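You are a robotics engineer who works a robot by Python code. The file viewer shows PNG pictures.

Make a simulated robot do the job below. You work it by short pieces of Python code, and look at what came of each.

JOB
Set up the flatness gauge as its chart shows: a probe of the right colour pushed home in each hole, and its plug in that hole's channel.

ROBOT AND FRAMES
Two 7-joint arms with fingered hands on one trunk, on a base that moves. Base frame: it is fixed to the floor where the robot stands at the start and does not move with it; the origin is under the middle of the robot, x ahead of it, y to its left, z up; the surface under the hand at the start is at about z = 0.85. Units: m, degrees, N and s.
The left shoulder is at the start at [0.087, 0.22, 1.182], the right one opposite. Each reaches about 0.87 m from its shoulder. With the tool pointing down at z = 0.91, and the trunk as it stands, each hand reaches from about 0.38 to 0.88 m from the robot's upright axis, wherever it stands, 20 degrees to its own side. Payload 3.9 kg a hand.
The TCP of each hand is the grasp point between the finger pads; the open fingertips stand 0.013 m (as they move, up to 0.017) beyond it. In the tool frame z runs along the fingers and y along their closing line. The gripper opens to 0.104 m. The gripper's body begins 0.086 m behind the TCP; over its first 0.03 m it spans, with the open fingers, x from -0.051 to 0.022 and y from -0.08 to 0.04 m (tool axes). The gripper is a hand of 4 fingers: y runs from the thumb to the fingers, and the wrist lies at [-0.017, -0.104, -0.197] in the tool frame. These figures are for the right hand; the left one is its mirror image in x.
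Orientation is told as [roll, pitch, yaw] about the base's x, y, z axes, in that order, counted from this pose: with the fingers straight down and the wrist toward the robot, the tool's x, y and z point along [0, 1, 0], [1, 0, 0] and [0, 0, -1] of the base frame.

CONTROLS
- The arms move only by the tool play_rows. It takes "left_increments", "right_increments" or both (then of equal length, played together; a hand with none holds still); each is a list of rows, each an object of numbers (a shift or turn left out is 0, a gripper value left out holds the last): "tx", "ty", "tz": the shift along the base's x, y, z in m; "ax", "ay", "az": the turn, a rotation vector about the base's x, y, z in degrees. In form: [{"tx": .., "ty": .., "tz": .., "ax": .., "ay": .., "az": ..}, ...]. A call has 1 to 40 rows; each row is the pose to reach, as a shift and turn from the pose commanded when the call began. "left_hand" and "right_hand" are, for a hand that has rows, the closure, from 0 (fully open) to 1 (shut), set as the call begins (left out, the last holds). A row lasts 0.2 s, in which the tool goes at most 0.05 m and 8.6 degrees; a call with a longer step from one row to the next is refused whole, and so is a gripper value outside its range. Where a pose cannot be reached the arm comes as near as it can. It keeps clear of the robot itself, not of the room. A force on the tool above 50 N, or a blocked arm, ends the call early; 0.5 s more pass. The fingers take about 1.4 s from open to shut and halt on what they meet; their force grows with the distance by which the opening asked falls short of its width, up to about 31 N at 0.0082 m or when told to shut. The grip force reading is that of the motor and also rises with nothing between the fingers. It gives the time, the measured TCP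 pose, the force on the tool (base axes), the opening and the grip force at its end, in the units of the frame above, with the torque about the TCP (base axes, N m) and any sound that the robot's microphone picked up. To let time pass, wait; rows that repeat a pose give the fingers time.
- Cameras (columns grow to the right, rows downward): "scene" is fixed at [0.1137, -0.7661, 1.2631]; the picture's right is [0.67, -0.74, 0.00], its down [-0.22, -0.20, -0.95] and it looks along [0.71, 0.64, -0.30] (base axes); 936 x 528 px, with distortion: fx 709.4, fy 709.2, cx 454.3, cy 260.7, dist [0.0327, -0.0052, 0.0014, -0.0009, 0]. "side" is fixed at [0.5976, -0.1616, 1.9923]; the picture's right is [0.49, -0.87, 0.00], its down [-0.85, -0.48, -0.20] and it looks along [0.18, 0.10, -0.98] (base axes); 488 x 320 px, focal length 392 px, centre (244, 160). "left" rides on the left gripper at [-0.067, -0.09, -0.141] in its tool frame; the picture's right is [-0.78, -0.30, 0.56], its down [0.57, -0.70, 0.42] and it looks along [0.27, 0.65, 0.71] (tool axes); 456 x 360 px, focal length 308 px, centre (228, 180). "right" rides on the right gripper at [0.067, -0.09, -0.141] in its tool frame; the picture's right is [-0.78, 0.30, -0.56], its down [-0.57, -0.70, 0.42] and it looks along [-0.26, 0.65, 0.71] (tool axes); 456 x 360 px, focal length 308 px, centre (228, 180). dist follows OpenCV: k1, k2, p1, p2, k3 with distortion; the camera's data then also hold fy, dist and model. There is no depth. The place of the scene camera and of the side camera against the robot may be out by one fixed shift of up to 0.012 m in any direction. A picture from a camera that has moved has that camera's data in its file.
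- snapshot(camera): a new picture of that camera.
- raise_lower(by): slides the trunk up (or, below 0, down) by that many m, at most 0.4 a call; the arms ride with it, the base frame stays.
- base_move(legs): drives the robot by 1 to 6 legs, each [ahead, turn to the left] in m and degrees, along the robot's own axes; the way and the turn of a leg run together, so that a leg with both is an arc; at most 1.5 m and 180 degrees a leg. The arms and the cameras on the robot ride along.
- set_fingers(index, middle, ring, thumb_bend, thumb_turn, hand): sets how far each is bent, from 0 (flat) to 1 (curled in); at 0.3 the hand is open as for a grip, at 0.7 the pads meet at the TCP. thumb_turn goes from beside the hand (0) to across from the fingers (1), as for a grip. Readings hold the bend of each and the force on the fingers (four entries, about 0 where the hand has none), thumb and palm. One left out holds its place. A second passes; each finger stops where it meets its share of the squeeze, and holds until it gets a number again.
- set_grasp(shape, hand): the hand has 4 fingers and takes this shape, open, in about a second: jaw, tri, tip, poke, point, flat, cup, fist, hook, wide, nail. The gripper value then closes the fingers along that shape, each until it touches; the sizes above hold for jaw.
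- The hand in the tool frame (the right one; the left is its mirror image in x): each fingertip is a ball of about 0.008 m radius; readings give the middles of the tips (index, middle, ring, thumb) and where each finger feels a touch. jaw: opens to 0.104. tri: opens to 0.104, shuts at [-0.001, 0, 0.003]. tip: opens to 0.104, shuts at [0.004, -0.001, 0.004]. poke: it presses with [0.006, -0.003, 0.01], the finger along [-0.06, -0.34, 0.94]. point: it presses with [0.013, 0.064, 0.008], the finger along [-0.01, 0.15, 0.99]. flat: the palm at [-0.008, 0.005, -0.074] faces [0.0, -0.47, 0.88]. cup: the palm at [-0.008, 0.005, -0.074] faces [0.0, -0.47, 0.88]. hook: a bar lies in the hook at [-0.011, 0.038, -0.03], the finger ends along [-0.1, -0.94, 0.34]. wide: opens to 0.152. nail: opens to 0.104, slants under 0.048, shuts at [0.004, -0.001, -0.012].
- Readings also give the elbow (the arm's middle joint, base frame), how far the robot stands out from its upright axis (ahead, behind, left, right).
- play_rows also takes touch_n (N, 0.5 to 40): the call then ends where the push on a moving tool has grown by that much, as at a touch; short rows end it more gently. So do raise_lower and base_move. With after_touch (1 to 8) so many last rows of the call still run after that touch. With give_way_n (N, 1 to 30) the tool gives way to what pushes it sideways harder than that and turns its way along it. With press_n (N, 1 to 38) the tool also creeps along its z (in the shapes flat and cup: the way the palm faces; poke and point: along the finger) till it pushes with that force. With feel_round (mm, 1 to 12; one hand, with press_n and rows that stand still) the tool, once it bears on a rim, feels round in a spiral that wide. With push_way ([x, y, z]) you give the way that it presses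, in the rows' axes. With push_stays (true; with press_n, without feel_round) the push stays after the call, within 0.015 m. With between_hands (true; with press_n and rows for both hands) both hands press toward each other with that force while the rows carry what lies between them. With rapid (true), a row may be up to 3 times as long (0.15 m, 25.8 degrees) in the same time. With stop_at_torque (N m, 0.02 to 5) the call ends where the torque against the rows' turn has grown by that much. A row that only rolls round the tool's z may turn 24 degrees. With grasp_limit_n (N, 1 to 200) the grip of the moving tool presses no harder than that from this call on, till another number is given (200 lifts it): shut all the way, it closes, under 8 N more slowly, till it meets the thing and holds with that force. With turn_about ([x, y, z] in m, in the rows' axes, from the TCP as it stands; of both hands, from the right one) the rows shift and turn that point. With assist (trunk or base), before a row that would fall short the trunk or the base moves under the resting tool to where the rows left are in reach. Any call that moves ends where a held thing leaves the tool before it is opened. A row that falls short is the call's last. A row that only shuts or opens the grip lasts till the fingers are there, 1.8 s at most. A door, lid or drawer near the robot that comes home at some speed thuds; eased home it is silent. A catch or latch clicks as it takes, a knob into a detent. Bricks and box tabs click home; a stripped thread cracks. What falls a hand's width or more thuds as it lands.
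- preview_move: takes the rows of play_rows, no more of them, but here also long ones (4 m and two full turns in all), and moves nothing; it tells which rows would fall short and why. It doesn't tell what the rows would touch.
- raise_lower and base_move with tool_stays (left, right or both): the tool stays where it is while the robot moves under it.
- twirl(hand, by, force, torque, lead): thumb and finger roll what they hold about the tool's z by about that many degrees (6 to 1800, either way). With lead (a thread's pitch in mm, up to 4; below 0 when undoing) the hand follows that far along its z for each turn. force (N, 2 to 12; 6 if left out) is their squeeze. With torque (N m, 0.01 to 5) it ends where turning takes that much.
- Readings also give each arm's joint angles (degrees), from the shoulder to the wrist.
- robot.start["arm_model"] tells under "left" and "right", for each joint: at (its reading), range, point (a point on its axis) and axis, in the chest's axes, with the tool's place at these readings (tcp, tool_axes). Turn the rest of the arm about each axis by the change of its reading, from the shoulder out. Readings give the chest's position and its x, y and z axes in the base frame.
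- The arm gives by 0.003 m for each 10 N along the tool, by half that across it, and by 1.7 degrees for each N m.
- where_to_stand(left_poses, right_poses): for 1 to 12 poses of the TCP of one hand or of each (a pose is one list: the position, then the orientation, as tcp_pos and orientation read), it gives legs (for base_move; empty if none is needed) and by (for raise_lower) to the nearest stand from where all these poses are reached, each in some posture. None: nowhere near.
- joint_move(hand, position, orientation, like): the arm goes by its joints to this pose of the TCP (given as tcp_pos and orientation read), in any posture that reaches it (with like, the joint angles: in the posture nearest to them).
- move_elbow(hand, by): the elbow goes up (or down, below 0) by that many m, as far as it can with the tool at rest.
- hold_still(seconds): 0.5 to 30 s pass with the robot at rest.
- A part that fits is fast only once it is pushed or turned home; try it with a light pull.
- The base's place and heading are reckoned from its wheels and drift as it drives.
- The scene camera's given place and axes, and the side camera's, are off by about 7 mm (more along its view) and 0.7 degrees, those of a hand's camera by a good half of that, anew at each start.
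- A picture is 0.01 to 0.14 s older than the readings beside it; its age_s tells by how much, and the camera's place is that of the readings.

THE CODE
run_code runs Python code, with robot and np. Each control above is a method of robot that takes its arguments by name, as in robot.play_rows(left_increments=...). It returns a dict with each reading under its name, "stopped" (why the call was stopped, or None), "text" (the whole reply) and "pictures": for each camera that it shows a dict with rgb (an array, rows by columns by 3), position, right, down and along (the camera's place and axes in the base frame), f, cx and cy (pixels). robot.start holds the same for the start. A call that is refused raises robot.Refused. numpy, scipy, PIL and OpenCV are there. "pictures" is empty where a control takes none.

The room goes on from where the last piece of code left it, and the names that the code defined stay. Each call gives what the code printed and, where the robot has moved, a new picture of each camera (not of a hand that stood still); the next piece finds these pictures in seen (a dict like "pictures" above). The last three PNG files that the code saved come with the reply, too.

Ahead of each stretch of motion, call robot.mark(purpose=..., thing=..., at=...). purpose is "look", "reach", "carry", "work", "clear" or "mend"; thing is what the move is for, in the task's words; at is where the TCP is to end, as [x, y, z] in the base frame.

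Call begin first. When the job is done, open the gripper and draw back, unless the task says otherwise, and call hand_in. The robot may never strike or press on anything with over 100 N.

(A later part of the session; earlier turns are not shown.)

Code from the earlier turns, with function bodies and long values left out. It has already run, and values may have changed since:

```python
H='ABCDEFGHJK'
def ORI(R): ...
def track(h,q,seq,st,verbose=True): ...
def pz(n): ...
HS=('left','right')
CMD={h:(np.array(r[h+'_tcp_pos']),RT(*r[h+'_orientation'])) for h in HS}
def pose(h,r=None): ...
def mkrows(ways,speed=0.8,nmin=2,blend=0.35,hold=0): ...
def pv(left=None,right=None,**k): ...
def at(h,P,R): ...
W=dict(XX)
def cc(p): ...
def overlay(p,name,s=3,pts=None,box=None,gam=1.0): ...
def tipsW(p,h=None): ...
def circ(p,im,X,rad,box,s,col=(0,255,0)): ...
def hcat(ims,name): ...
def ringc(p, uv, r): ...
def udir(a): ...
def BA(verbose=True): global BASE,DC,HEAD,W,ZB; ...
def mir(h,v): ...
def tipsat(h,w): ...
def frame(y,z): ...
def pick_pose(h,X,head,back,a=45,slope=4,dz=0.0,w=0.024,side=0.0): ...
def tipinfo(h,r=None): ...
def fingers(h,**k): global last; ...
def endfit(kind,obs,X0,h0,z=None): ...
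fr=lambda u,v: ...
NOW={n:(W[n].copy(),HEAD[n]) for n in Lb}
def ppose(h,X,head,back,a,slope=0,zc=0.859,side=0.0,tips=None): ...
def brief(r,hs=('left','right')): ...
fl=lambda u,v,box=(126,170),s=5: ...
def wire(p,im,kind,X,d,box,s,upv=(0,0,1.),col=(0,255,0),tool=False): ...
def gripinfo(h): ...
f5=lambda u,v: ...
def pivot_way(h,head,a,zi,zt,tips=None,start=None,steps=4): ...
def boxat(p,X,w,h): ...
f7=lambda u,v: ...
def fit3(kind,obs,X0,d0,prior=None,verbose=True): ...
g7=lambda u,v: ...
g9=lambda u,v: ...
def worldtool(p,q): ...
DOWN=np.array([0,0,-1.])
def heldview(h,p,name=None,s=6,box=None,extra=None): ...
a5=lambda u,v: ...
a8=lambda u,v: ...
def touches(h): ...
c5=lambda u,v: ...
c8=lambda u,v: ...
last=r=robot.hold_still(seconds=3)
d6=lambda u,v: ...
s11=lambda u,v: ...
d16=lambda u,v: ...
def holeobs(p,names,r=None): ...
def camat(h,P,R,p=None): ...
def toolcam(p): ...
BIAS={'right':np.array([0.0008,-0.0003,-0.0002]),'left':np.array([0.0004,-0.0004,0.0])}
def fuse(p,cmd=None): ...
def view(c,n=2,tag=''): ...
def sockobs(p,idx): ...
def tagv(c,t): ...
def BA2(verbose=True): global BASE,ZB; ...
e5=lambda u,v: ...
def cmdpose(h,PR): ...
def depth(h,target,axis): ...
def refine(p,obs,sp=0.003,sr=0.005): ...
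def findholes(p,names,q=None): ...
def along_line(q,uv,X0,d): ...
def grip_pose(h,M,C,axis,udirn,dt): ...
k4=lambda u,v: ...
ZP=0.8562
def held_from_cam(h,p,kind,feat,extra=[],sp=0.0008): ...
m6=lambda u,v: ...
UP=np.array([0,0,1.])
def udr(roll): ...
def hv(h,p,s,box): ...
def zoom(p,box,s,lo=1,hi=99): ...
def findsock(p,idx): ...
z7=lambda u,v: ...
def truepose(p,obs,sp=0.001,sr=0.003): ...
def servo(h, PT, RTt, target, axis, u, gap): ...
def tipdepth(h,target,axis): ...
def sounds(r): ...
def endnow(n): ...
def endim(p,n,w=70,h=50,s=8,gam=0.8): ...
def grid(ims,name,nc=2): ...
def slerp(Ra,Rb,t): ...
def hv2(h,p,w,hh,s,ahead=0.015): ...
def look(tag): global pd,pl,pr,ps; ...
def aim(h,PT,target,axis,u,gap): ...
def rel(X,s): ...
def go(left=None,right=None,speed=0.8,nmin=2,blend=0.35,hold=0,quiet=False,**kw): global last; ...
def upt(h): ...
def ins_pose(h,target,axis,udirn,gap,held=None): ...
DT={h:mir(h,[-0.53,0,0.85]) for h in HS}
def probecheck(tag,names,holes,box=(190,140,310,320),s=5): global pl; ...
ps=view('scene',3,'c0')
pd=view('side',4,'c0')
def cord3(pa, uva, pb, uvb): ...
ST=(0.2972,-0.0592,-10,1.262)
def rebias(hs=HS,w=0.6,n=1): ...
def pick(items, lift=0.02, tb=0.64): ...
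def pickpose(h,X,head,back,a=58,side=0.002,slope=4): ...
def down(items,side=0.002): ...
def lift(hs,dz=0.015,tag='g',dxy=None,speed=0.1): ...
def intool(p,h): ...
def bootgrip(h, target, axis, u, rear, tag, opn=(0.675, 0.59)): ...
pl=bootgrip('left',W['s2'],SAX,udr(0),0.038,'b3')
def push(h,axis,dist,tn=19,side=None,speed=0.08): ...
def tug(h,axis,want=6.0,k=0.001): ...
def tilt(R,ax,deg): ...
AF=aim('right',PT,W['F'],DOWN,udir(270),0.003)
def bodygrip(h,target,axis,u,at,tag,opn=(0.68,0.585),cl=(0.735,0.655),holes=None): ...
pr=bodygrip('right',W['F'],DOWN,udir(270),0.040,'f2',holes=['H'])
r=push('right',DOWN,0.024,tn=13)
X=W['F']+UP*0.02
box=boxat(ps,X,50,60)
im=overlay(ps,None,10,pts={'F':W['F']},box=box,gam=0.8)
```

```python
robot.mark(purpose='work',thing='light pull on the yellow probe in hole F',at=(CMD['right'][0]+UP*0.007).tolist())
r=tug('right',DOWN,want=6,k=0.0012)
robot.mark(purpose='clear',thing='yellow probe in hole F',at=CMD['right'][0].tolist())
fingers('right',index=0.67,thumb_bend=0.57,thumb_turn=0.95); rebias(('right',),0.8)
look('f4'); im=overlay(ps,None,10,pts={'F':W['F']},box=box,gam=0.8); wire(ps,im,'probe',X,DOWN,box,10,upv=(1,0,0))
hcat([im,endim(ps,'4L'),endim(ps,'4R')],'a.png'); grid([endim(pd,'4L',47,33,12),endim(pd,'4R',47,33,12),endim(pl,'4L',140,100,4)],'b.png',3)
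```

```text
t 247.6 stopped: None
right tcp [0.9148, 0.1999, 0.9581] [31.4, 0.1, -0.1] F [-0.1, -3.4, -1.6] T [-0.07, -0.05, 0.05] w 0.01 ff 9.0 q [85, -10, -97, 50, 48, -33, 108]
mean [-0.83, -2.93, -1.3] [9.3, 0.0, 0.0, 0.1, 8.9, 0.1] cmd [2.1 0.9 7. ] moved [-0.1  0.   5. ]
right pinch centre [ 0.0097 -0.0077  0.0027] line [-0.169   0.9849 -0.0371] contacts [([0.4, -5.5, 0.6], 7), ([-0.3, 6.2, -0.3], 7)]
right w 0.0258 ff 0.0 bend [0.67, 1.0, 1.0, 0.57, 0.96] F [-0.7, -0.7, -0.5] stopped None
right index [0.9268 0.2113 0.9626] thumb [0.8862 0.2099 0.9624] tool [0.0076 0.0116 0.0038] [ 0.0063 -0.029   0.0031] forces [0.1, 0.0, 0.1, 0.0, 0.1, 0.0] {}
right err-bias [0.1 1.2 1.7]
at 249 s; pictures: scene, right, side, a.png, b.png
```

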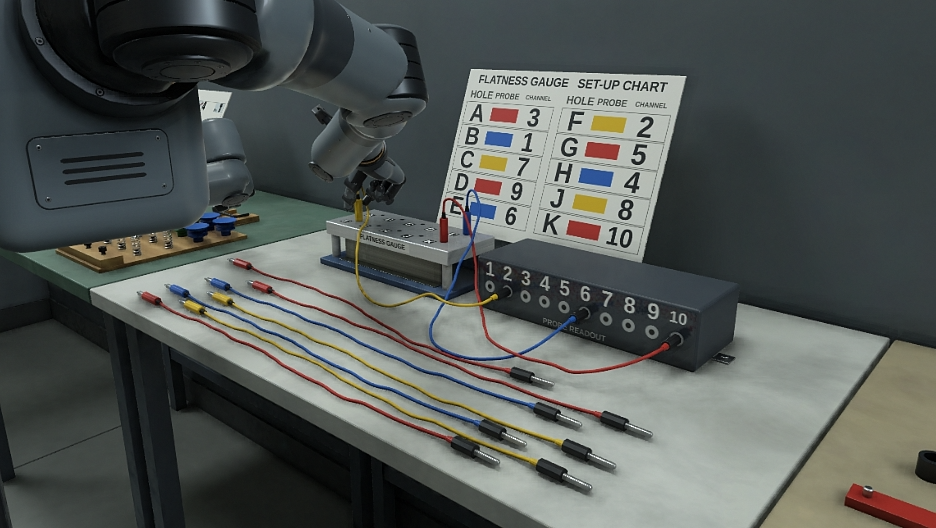

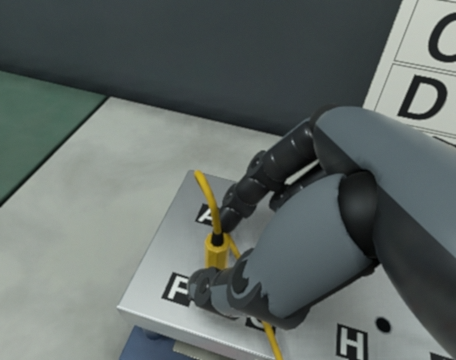

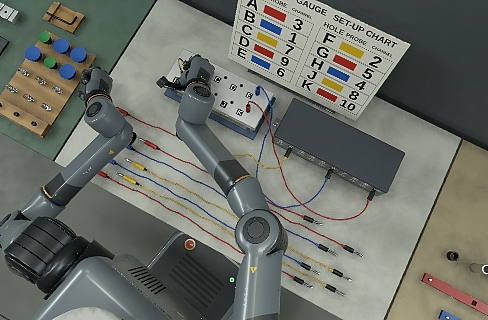

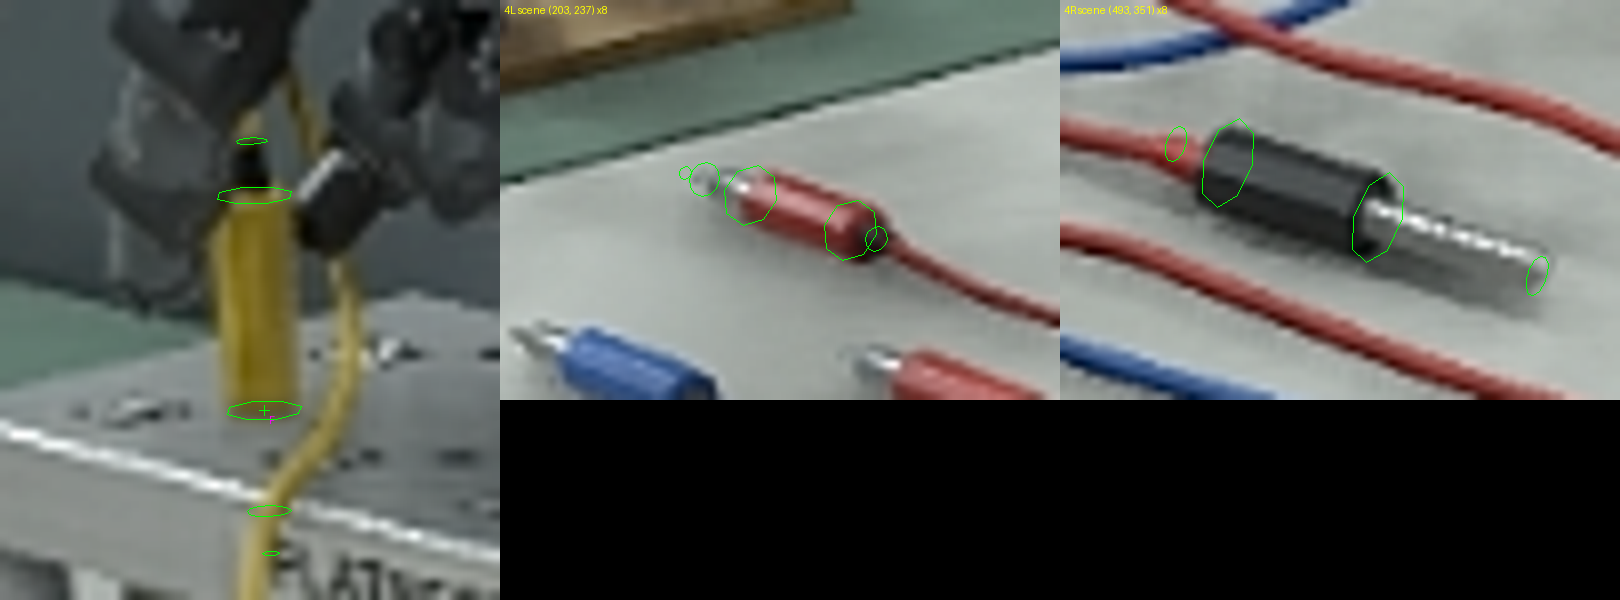

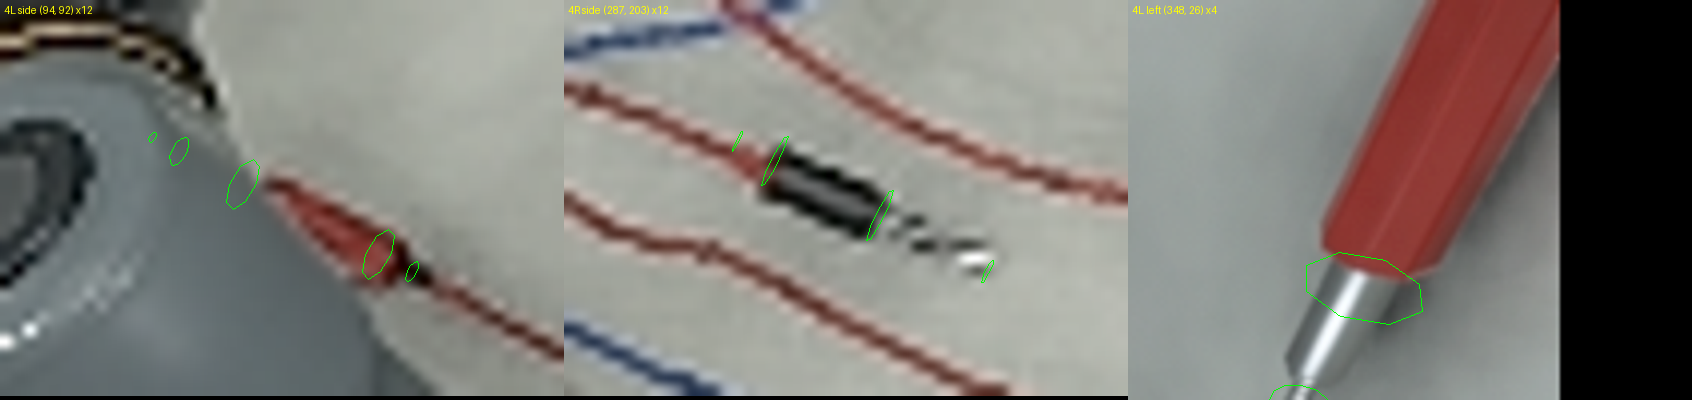

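```python
NOW['4R']=endfit('plug',[(ps,'front',(532.25,377.75)),(ps,'tip',(553.4,385)),(ps,'rear',(513.75,372.25)),(pd,'tip',(323.1,224.8)),(pd,'rear',(304.3,217.4))],*NOW['4R'],z=ZP)
NOW['4L']=endfit('probe',[(ps,'rear',(248.25,266)),(pd,'rear',(94+390/12,92+255/12)),(pl,'front',(411,89.5))],*NOW['4L'])
TB={h:(mir(h,[0.0071,0.0065,0.0016]),mir(h,[0.0075,-0.0175,0.0042])) for h in HS}
def pickpose(h,X,head,back,a=58,side=0.002,slope=0): return cmdpose(h,ppose(h,X,head,back,a,slope=slope,zc=0.859,tips=TB[h],side=side))
OPEN=dict(index=0.69,thumb_bend=0.605,thumb_turn=0.95)
PL,RL=pickpose('left',*NOW['4L'],0.010); PR_,RR_=pickpose('right',*NOW['4R'],0.006); print(PL,ORI(RL),PR_,ORI(RR_))
Pr,Rr=CMD['right']; Pl,Rl=CMD['left']
wr=[(Pr+np.array([-0.002,-0.035,0.015]),Rr),(np.array([0.86,0.12,1.04]),slerp(Rr,RR_,0.08)),(np.array([0.76,-0.08,1.04]),slerp(Rr,RR_,0.55)),(PR_+np.array([0,0.02,0.08]),slerp(Rr,RR_,0.97)),(PR_+UP*0.03,RR_)]
wl=[(PL+np.array([0,0.01,0.05]),RL),(PL+UP*0.03,RL)]
pv(right=wr,left=wl,speed=0.8); q=track('right',last['right_joint angles'],[(str(i),*w) for i,w in enumerate(wr)]+[('pick',PR_,RR_)],ST)
```

```text
plug [  0.733   -0.2987 -84.7178] [ 0.6  0.6  0.2  0.  -0.5 -0.2 -0.6  0.  -0.  -0.5]
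probe [ 0.7468  0.3488 91.4828] [ 0.2  0.3  0.4  0.5 -0.1  0.1]
[0.746  0.3425 0.8679] [58.1176  4.0824  6.2261] [ 0.7335 -0.294   0.8626] [-58.1176   4.0824   0.5389]
rows 18
every row is in reach
left fingertips at the last pose, as now bent (base frame): [[0.763, 0.342, 0.887], [0.751, 0.3, 0.936], [0.749, 0.305, 0.955], [0.725, 0.337, 0.891]]
right fingertips at the last pose, as now bent (base frame): [[0.751, -0.294, 0.887], [0.735, -0.253, 0.936], [0.733, -0.259, 0.955], [0.71, -0.295, 0.892]]
     0 [ 77   0 -86  65  37 -41 105] err 0.000 jump   1 elbow [ 0.62 -0.25  1.19]
     1 [ 77  12 -78  90  39 -61 101] err 0.000 jump   2 elbow [ 0.63 -0.31  1.21]
     2 [ 96  33 -93 122  56 -90  96] err 0.000 jump   3 elbow [ 0.62 -0.38  1.33]
     3 [ 101   29 -128  124   49  -97   95] err 0.000 jump   3 elbow [ 0.63 -0.36  1.33]
     4 [  89   29 -128  117   39 -101   92] err 0.000 jump   1 elbow [ 0.62 -0.38  1.27]
  pick [  80   30 -125  111   32 -103   88] err 0.000 jump   0 elbow [ 0.61 -0.39  1.22]
at 249 s; pictures: scene, side
```

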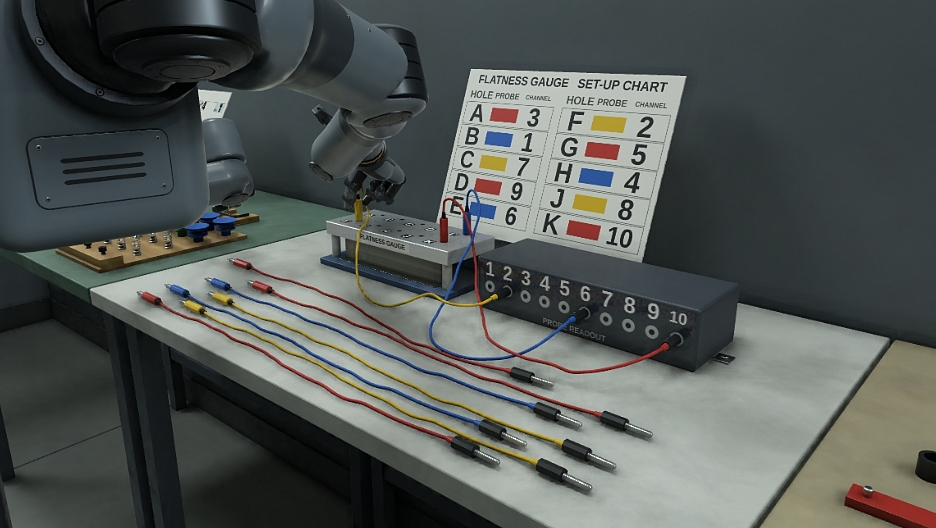

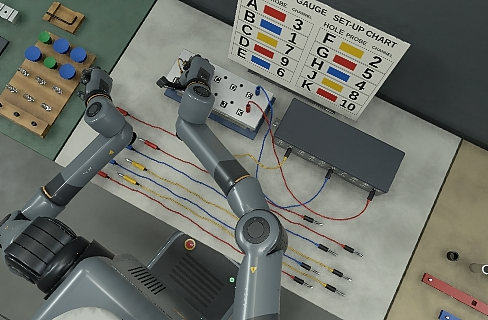

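```python
robot.mark(purpose='clear',thing='yellow probe in hole F',at=wr[0][0].tolist())
go(right=wr[:1],speed=0.4,quiet=True)
robot.mark(purpose='reach',thing='second red lead: probe (left hand) and plug (right hand)',at=PL.tolist())
r=go(left=wl,right=wr[1:],speed=0.8)
for h in HS: fingers(h,**OPEN)
rebias(); look('h4')
grid([endim(pl,'4L',150,120,5,0.7),endim(pr,'4R',150,120,5,0.7)],'a.png')
```

```text
t 253.5 stopped: None
left tcp [0.7522, 0.3411, 0.8966] [58.0, 3.7, 6.0] F [-0.9, -0.2, -1.1] T [-0.03, -0.02, 0.01] w 0.0222 ff 0.0 q [-21, 26, -11, 114, -42, -79, 15]
right tcp [0.7378, -0.2943, 0.8963] [-58.5, 4.1, 0.5] F [-0.4, -0.3, 0.3] T [0.04, 0.01, 0.0] w 0.0247 ff 0.1 q [99, 22, -135, 116, 49, -93, 98]
left w 0.0172 ff 0.0 bend [0.69, 1.0, 1.0, 0.6, 0.97] F [0.6, -0.4, 0.5] stopped None
left index [0.7611 0.3412 0.8877] thumb [0.7288 0.3374 0.8917] tool [-0.0077  0.0096  0.004 ] [-0.0063 -0.0232  0.0027] forces [0.0, 0.0, 0.0, 0.1, 0.1, 0.0] {}
right w 0.0173 ff 0.0 bend [0.7, 1.0, 1.0, 0.6, 0.96] F [-0.5, 0.0, -0.7] stopped None
right index [ 0.7462 -0.294   0.8866] thumb [ 0.7146 -0.2933  0.8899] tool [0.0082 0.0091 0.0045] [ 0.0078 -0.0227  0.0031] forces [0.0, 0.0, 0.0, 0.0, 0.0, 0.1] {}
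left err-bias [-2.1  0.1  0.6]
right err-bias [-2.  -0.5  0.3]
at 255 s; pictures: scene, right, left, side, a.png
```

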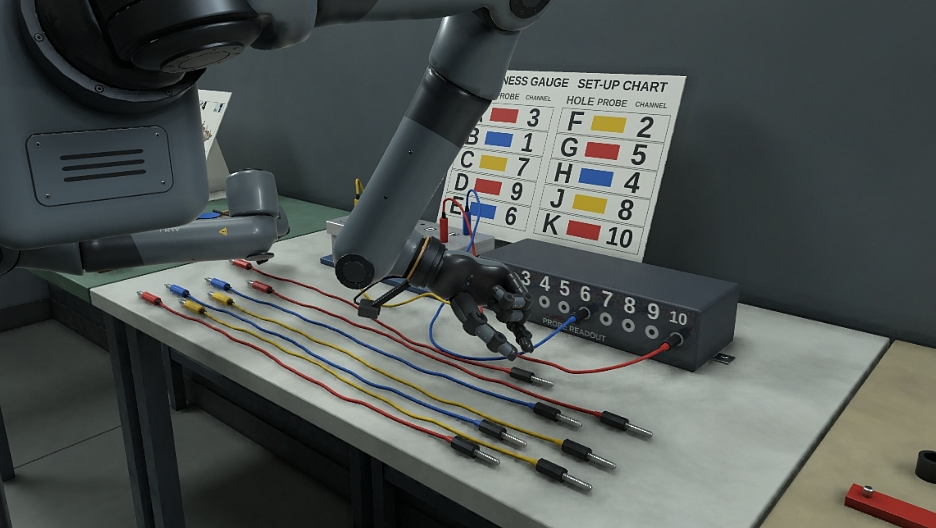

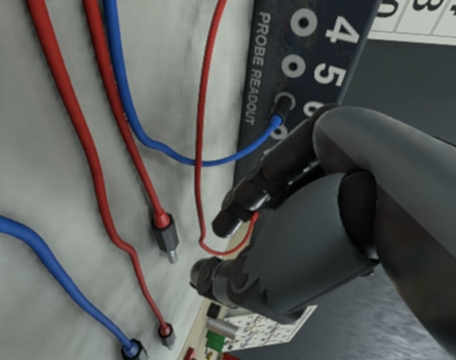

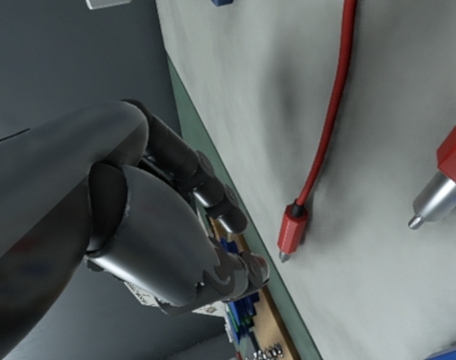

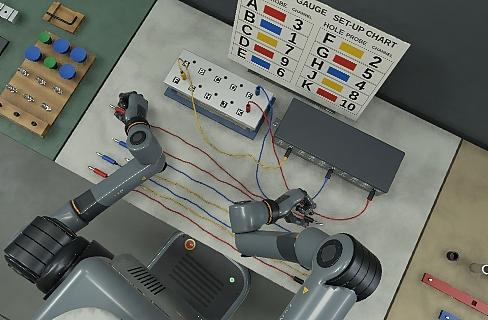

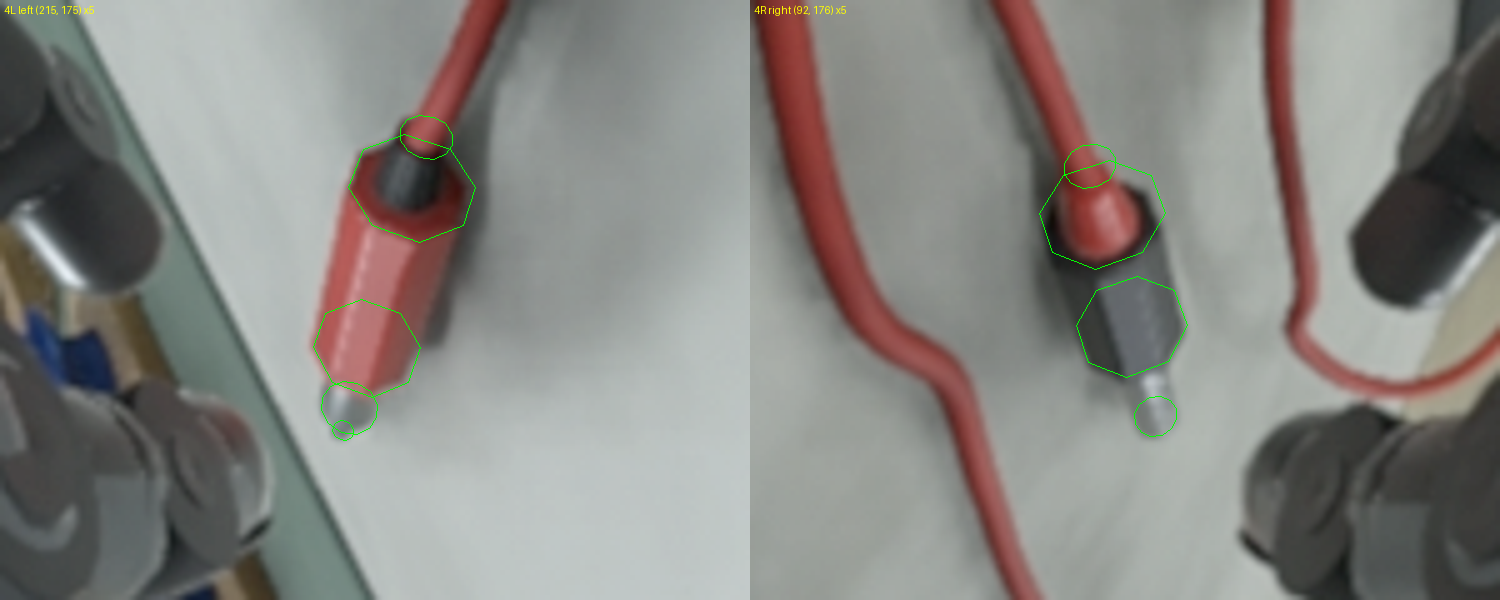

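```python
def down(items,side=0.002,extra=0.001):
    global last
    T={h:pickpose(h,*NOW[n],back,side=side) for h,(n,back) in items.items()}
    go(**{h:([(P+UP*0.018,R)] if np.linalg.norm((P-CMD[h][0])[:2])>0.004 else [])+[(P+UP*0.005,R)] for h,(P,R) in T.items()},speed=0.3,blend=0.1,quiet=True)
    for h,(P,R) in T.items():
        rows=[{'tz':-z} for z in (0.003,0.0055,0.008,0.010,0.010+extra)]
        r=last=robot.play_rows(**{h+'_increments':rows},touch_n=1.8,after_touch=1)
        z=pose(h)[0][2]-BIAS[h][2]-extra*0.5; CMD[h]=(np.r_[CMD[h][0][:2],z if r['stopped'] else CMD[h][0][2]-0.010-extra],R)
        brief(r,(h,)); print('dz',np.round(1000*(CMD[h][0]-P),1),r[h+'_finger forces']); touches(h)
    return T
def close(hs,i=0.73,t=0.645):
    for h in hs: fingers(h,index=i,thumb_bend=t); gripinfo(h); touches(h)
NOW['4R']=(NOW['4R'][0]+np.array([-0.0006,-0.0008,0]),NOW['4R'][1])
T=down({'left':('4L',0.010),'right':('4R',0.006)})
if all(last[h+'_finger forces'][4]<1 and last[h+'_finger forces'][0]>0.5 for h in HS): close(HS)
```

```text
t 258.1 stopped: None
left tcp [0.7527, 0.3418, 0.8671] [58.1, 3.6, 6.0] F [0.4, -0.1, 3.4] T [0.0, -0.04, 0.0] w 0.0164 ff 1.4 q [-21, 25, -12, 109, -44, -76, 19]
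  | a touch in row 3; it went on from row 5
dz [ 0.  0. -6.] [3.4, 0.1, 0.0, 0.1, 0.0, 0.0]
left touch world [[0.7604, 0.3494, 0.8487], None, None, None]
t 259.9 stopped: None
right tcp [0.7395, -0.2967, 0.8686] [-58.5, 3.9, 0.5] F [0.7, -0.2, 4.4] T [-0.01, -0.02, -0.01] w 0.0193 ff 1.8 q [95, 19, -136, 111, 47, -92, 99]
  | a touch in row 3; it went on from row 5
dz [ 0.  0. -6.] [4.4, 0.0, 0.0, 0.1, 0.0, 0.0]
right touch world [[0.7497, -0.2999, 0.8511], None, None, None]
at 260 s; pictures: scene, right, left, side
```

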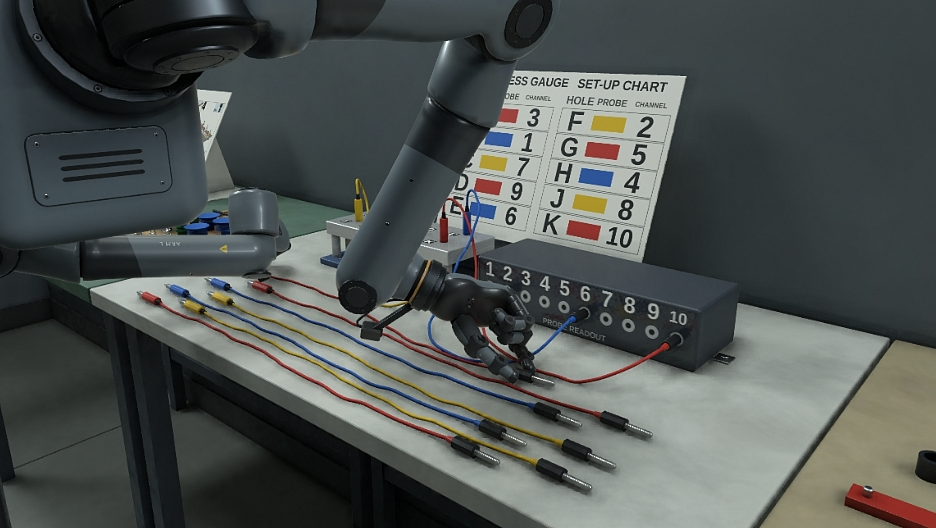

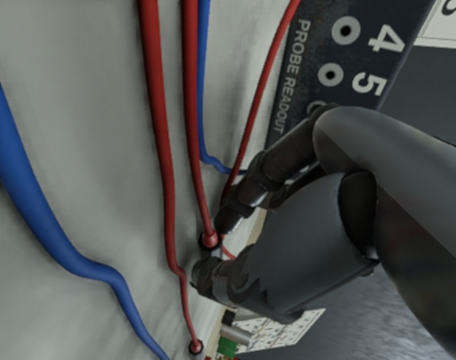

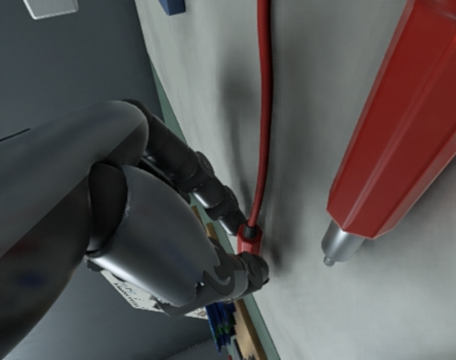

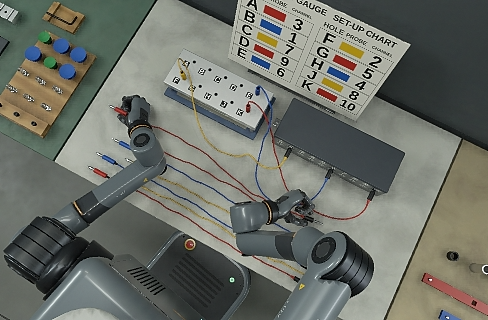

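```python
for h in HS:
    CMD[h]=(np.r_[CMD[h][0][:2],pose(h)[0][2]-BIAS[h][2]-0.0003*max(0,last[h+'_wrist_force'][2])],CMD[h][1]); tipinfo(h); print(last[h+'_wrist_force'],pose(h)[0],CMD[h][0]-T[h][0])
look('d4')
im=endim(pr,'4R',110,110,6,0.7); hcat([endim(pl,'4L',110,110,5,0.7),im,zoom(ps,(495,345,555,395),8)],'a.png')
```

```text
left index [0.7604 0.3405 0.8586] thumb [0.7292 0.3374 0.8616] tool [-0.0072  0.0083  0.0031] [-0.0063 -0.0232  0.0027] forces [0.0, 0.1, 0.0, 0.0, 0.0, 0.0] {}
[-0.6, 0.7, 0.4] [0.7525 0.3409 0.8669] [0.     0.     0.0005]
right index [ 0.7502 -0.2946  0.8591] thumb [ 0.7163 -0.2955  0.8619] tool [0.0085 0.0113 0.0028] [ 0.0078 -0.0227  0.0031] forces [4.4, 0.0, 0.0, 0.1, 0.0, 0.0] {'right_touch': [[0.0126, 0.0113, 0.0116], None, None, None]}
[0.7, -0.2, 4.4] [ 0.7395 -0.2967  0.8686] [0.    0.    0.001]
at 260 s; pictures: a.png
```

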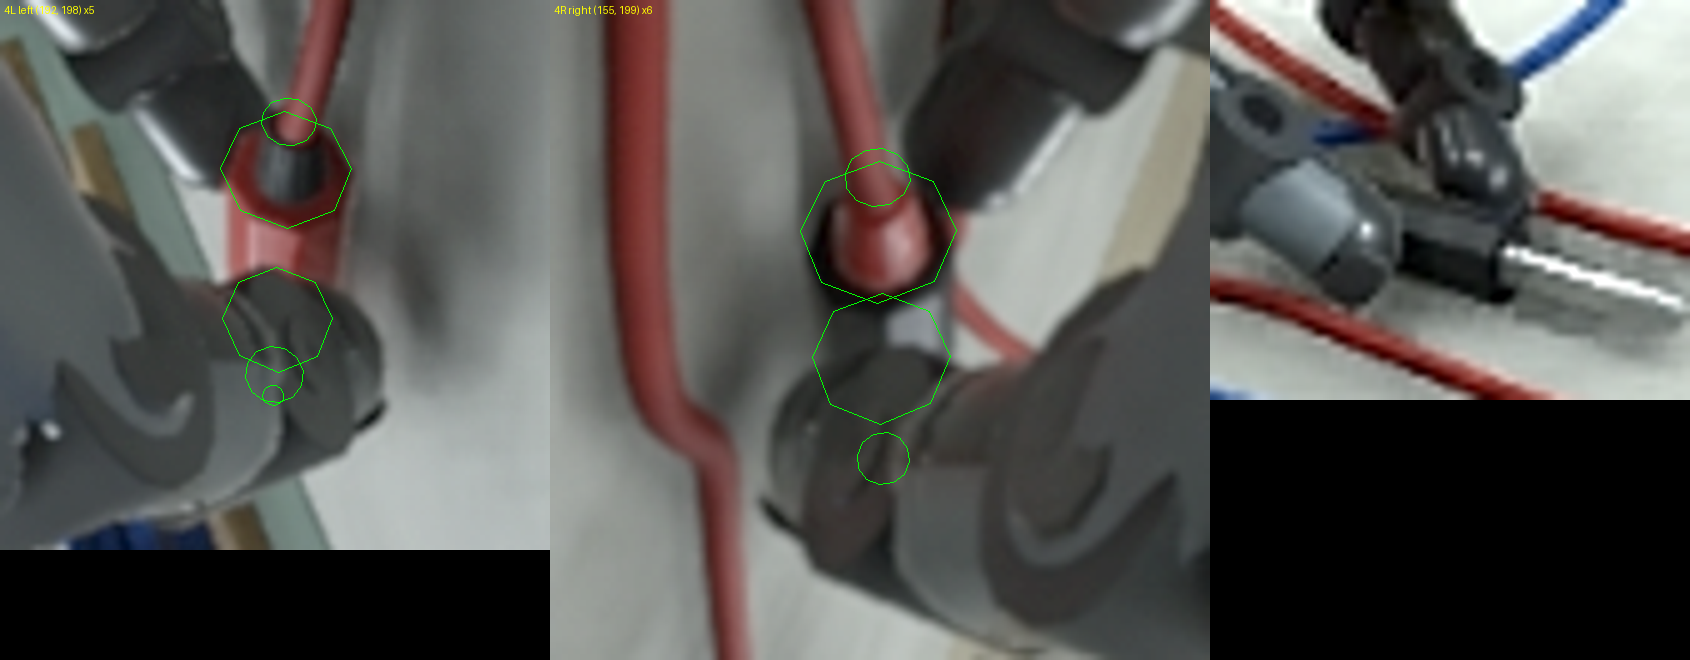

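```python
r=go(left=[(CMD['left'][0]-UP*0.0023,CMD['left'][1])],right=[(CMD['right'][0]-UP*0.0012,CMD['right'][1])],speed=0.1)
for h in HS: print(r[h+'_finger forces'])
close(HS)
```

```text
t 260.8 stopped: None
left tcp [0.7526, 0.3407, 0.8665] [58.1, 3.5, 6.0] F [-0.8, -0.5, 3.6] T [0.0, -0.02, -0.01] w 0.0168 ff 2.0 q [-21, 25, -12, 108, -44, -76, 19]
right tcp [0.7388, -0.2968, 0.8676] [-58.7, 4.0, 0.5] F [-1.0, -0.7, 6.4] T [-0.01, 0.0, 0.02] w 0.0136 ff 3.8 q [94, 19, -136, 111, 47, -92, 99]
[4.2, 0.0, 0.0, 0.0, 0.0, 0.1]
[6.5, 0.0, 0.1, 0.0, 0.5, 0.0]
left w 0.0077 ff 17.5 bend [0.71, 1.0, 1.0, 0.64, 0.99] F [-0.2, 0.0, 3.6] stopped None
left index [0.7596 0.341  0.8579] thumb [0.737  0.3392 0.8618] tool [-0.007   0.0078  0.0026] [-0.0047 -0.0151  0.0018] forces [17.5, 0.1, 0.0, 0.0, 16.6, 0.0] {'left_touch': [[-0.0083, 0.0044, 0.0037], None, None, [-0.007, -0.0102, 0.003]]}
left pinch centre [-0.0059 -0.0037  0.0022] line [-0.0999  0.9944  0.0347] contacts [([-1.3, -3.4, 1.1], 32), ([-2.3, 4.9, 1.2], 22)]
left touch world [[0.7561, 0.3409, 0.8564], None, None, [0.7417, 0.3395, 0.8589]]
right w 0.0087 ff 16.6 bend [0.72, 1.0, 1.0, 0.63, 0.97] F [-0.8, -1.2, 3.3] stopped None
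right index [ 0.7437 -0.2944  0.859 ] thumb [ 0.7202 -0.2963  0.8601] tool [0.0062 0.0041 0.0012] [ 0.0058 -0.0195  0.003 ] forces [15.7, 0.0, 0.0, 0.1, 16.7, 0.1] {'right_touch': [[0.0067, -0.0002, 0.0019], None, None, [0.008, -0.0141, 0.0025]]}
right pinch centre [ 0.006  -0.0077  0.0021] line [ 0.0169  0.997  -0.076 ] contacts [([0.5, -4.3, 0.7], 9), ([2.2, 5.4, -0.5], 21)]
right touch world [[0.7394, -0.2947, 0.8585], None, None, [0.7254, -0.2947, 0.8581]]
at 264 s; pictures: scene, right, left, side
```

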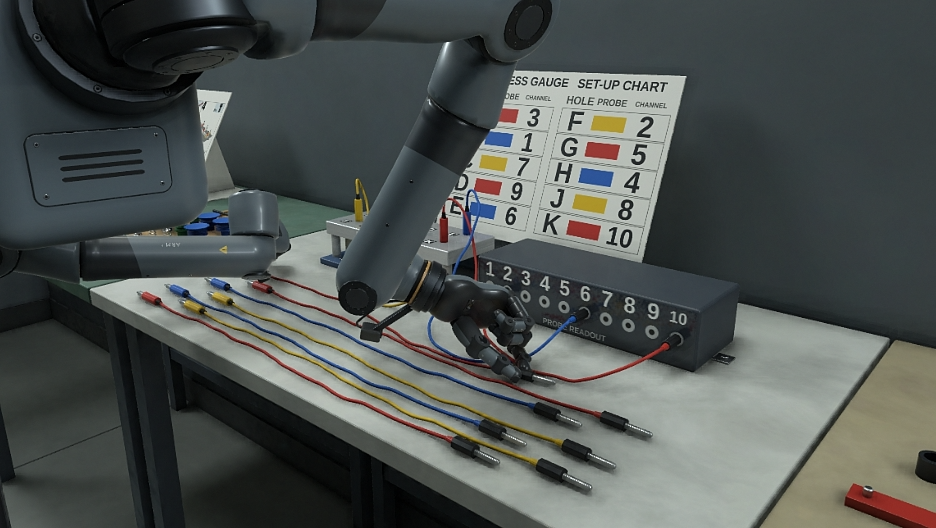

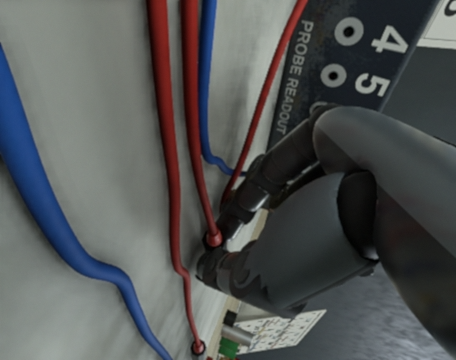

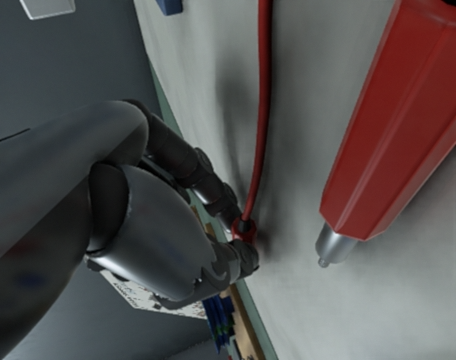

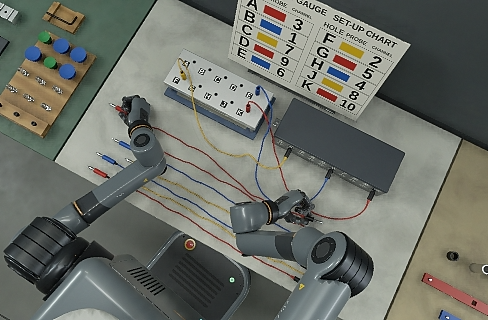

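```python
robot.mark(purpose='mend',thing='left pinch on the red probe',at=CMD['left'][0].tolist())
fingers('left',index=0.73,thumb_bend=0.56,thumb_turn=0.935); touches('left')
fingers('left',thumb_bend=0.632); gripinfo('left'); touches('left')
```

```text
left w 0.0208 ff 0.1 bend [0.73, 1.0, 1.0, 0.58, 0.98] F [-0.3, 0.2, 0.0] stopped None
left index [0.7533 0.3385 0.8598] thumb [0.7186 0.3383 0.8644] tool [-0.0069  0.0014  0.0006] [-0.0031 -0.0334  0.0024] forces [0.1, 0.1, 0.1, 0.0, 0.1, 0.0] {}
left touch world []
left w 0.0091 ff 12.6 bend [0.72, 1.0, 1.0, 0.62, 0.95] F [0.4, 0.5, 2.9] stopped None
left index [0.7569 0.3402 0.8594] thumb [0.7321 0.3371 0.8595] tool [-0.0067  0.0052  0.0021] [-0.0083 -0.0197  0.0025] forces [12.5, 0.0, 0.1, 0.0, 12.9, 0.0] {'left_touch': [[-0.0089, 0.0006, 0.0021], None, None, [-0.0086, -0.0131, 0.0036]]}
left pinch centre [-0.0075 -0.0072  0.0023] line [ 0.0641  0.9978 -0.016 ] contacts [([-2.2, -4.6, 0.0], 22), ([-0.3, 6.6, 1.1], 12)]
left touch world [[0.7523, 0.3386, 0.8578], None, None, [0.7386, 0.3386, 0.8582]]
at 266 s; pictures: scene, side
```

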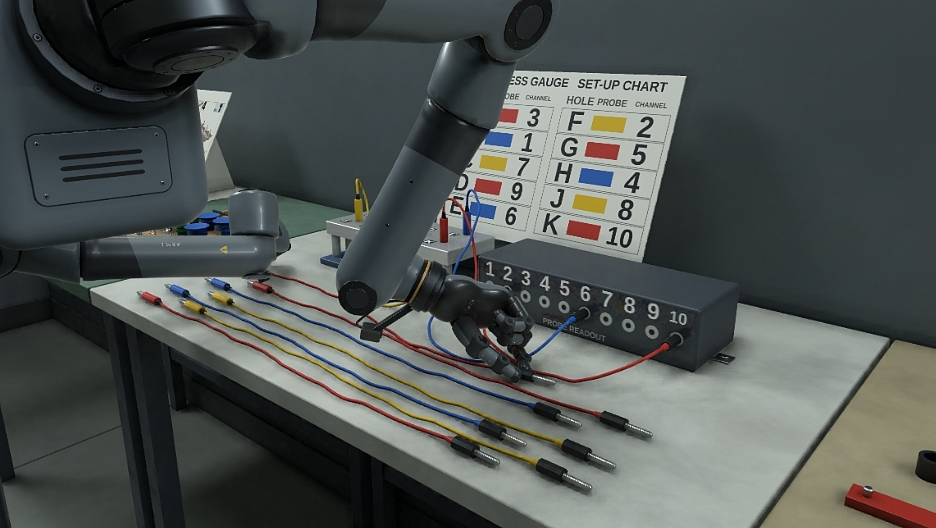

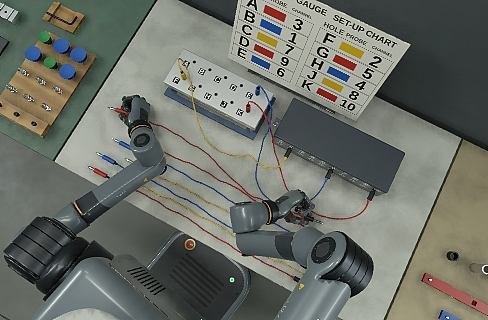

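```python
robot.mark(purpose='carry',thing='red lead: probe to hole D, plug to channel 9',at=[0.969,0.06,0.99])
lift(HS,dz=0.02,tag='g4',dxy={'left':np.array([0,-0.004,0]),'right':np.array([-0.004,0.002,0])},speed=0.12); rebias(w=0.7)
hcat([zoom(ps,(495,335,565,385),10),zoom(pd,(292,196,332,231),14),zoom(pd,(102,90,142,125),14)],'b.png') if False else grid([zoom(ps,(495,335,565,385),10),zoom(pd,(292,196,332,231),14),zoom(pd,(102,90,142,125),14)],'b.png',2)
```

```text
t 267.9 stopped: None
left tcp [0.7534, 0.3369, 0.8863] [58.0, 3.9, 6.1] F [0.3, -0.3, 0.5] T [0.02, -0.01, 0.02] w 0.0092 ff 11.7 q [-21, 25, -12, 112, -43, -78, 16]
right tcp [0.7358, -0.2944, 0.8854] [-58.5, 4.1, 0.4] F [0.3, 0.9, 0.5] T [0.02, -0.01, 0.01] w 0.0088 ff 15.8 q [97, 21, -135, 115, 48, -93, 98]
left pinch centre [-0.0086 -0.0067  0.0022] line [ 0.1617  0.9868 -0.0041] contacts [([-2.3, -4.0, -0.2], 21), ([-0.1, 6.0, 1.2], 15)]
[11.4, 0.1, 0.0, 0.0, 11.8, 0.1] [0.72, 1.0, 1.0, 0.61, 0.94]
right pinch centre [ 0.0073 -0.0057  0.0014] line [ 0.013   0.9988 -0.0476] contacts [([-0.3, -4.1, 2.5], 29), ([1.0, 5.1, 0.4], 13)]
[16.1, 0.0, 0.0, 0.1, 16.0, 0.0] [0.71, 1.0, 1.0, 0.62, 0.97]
left err-bias [-0.8  0.   1.8]
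right err-bias [ 0.6 -1.6 -0.7]
at 268 s; pictures: scene, right, left, side, a.png, b.png
```

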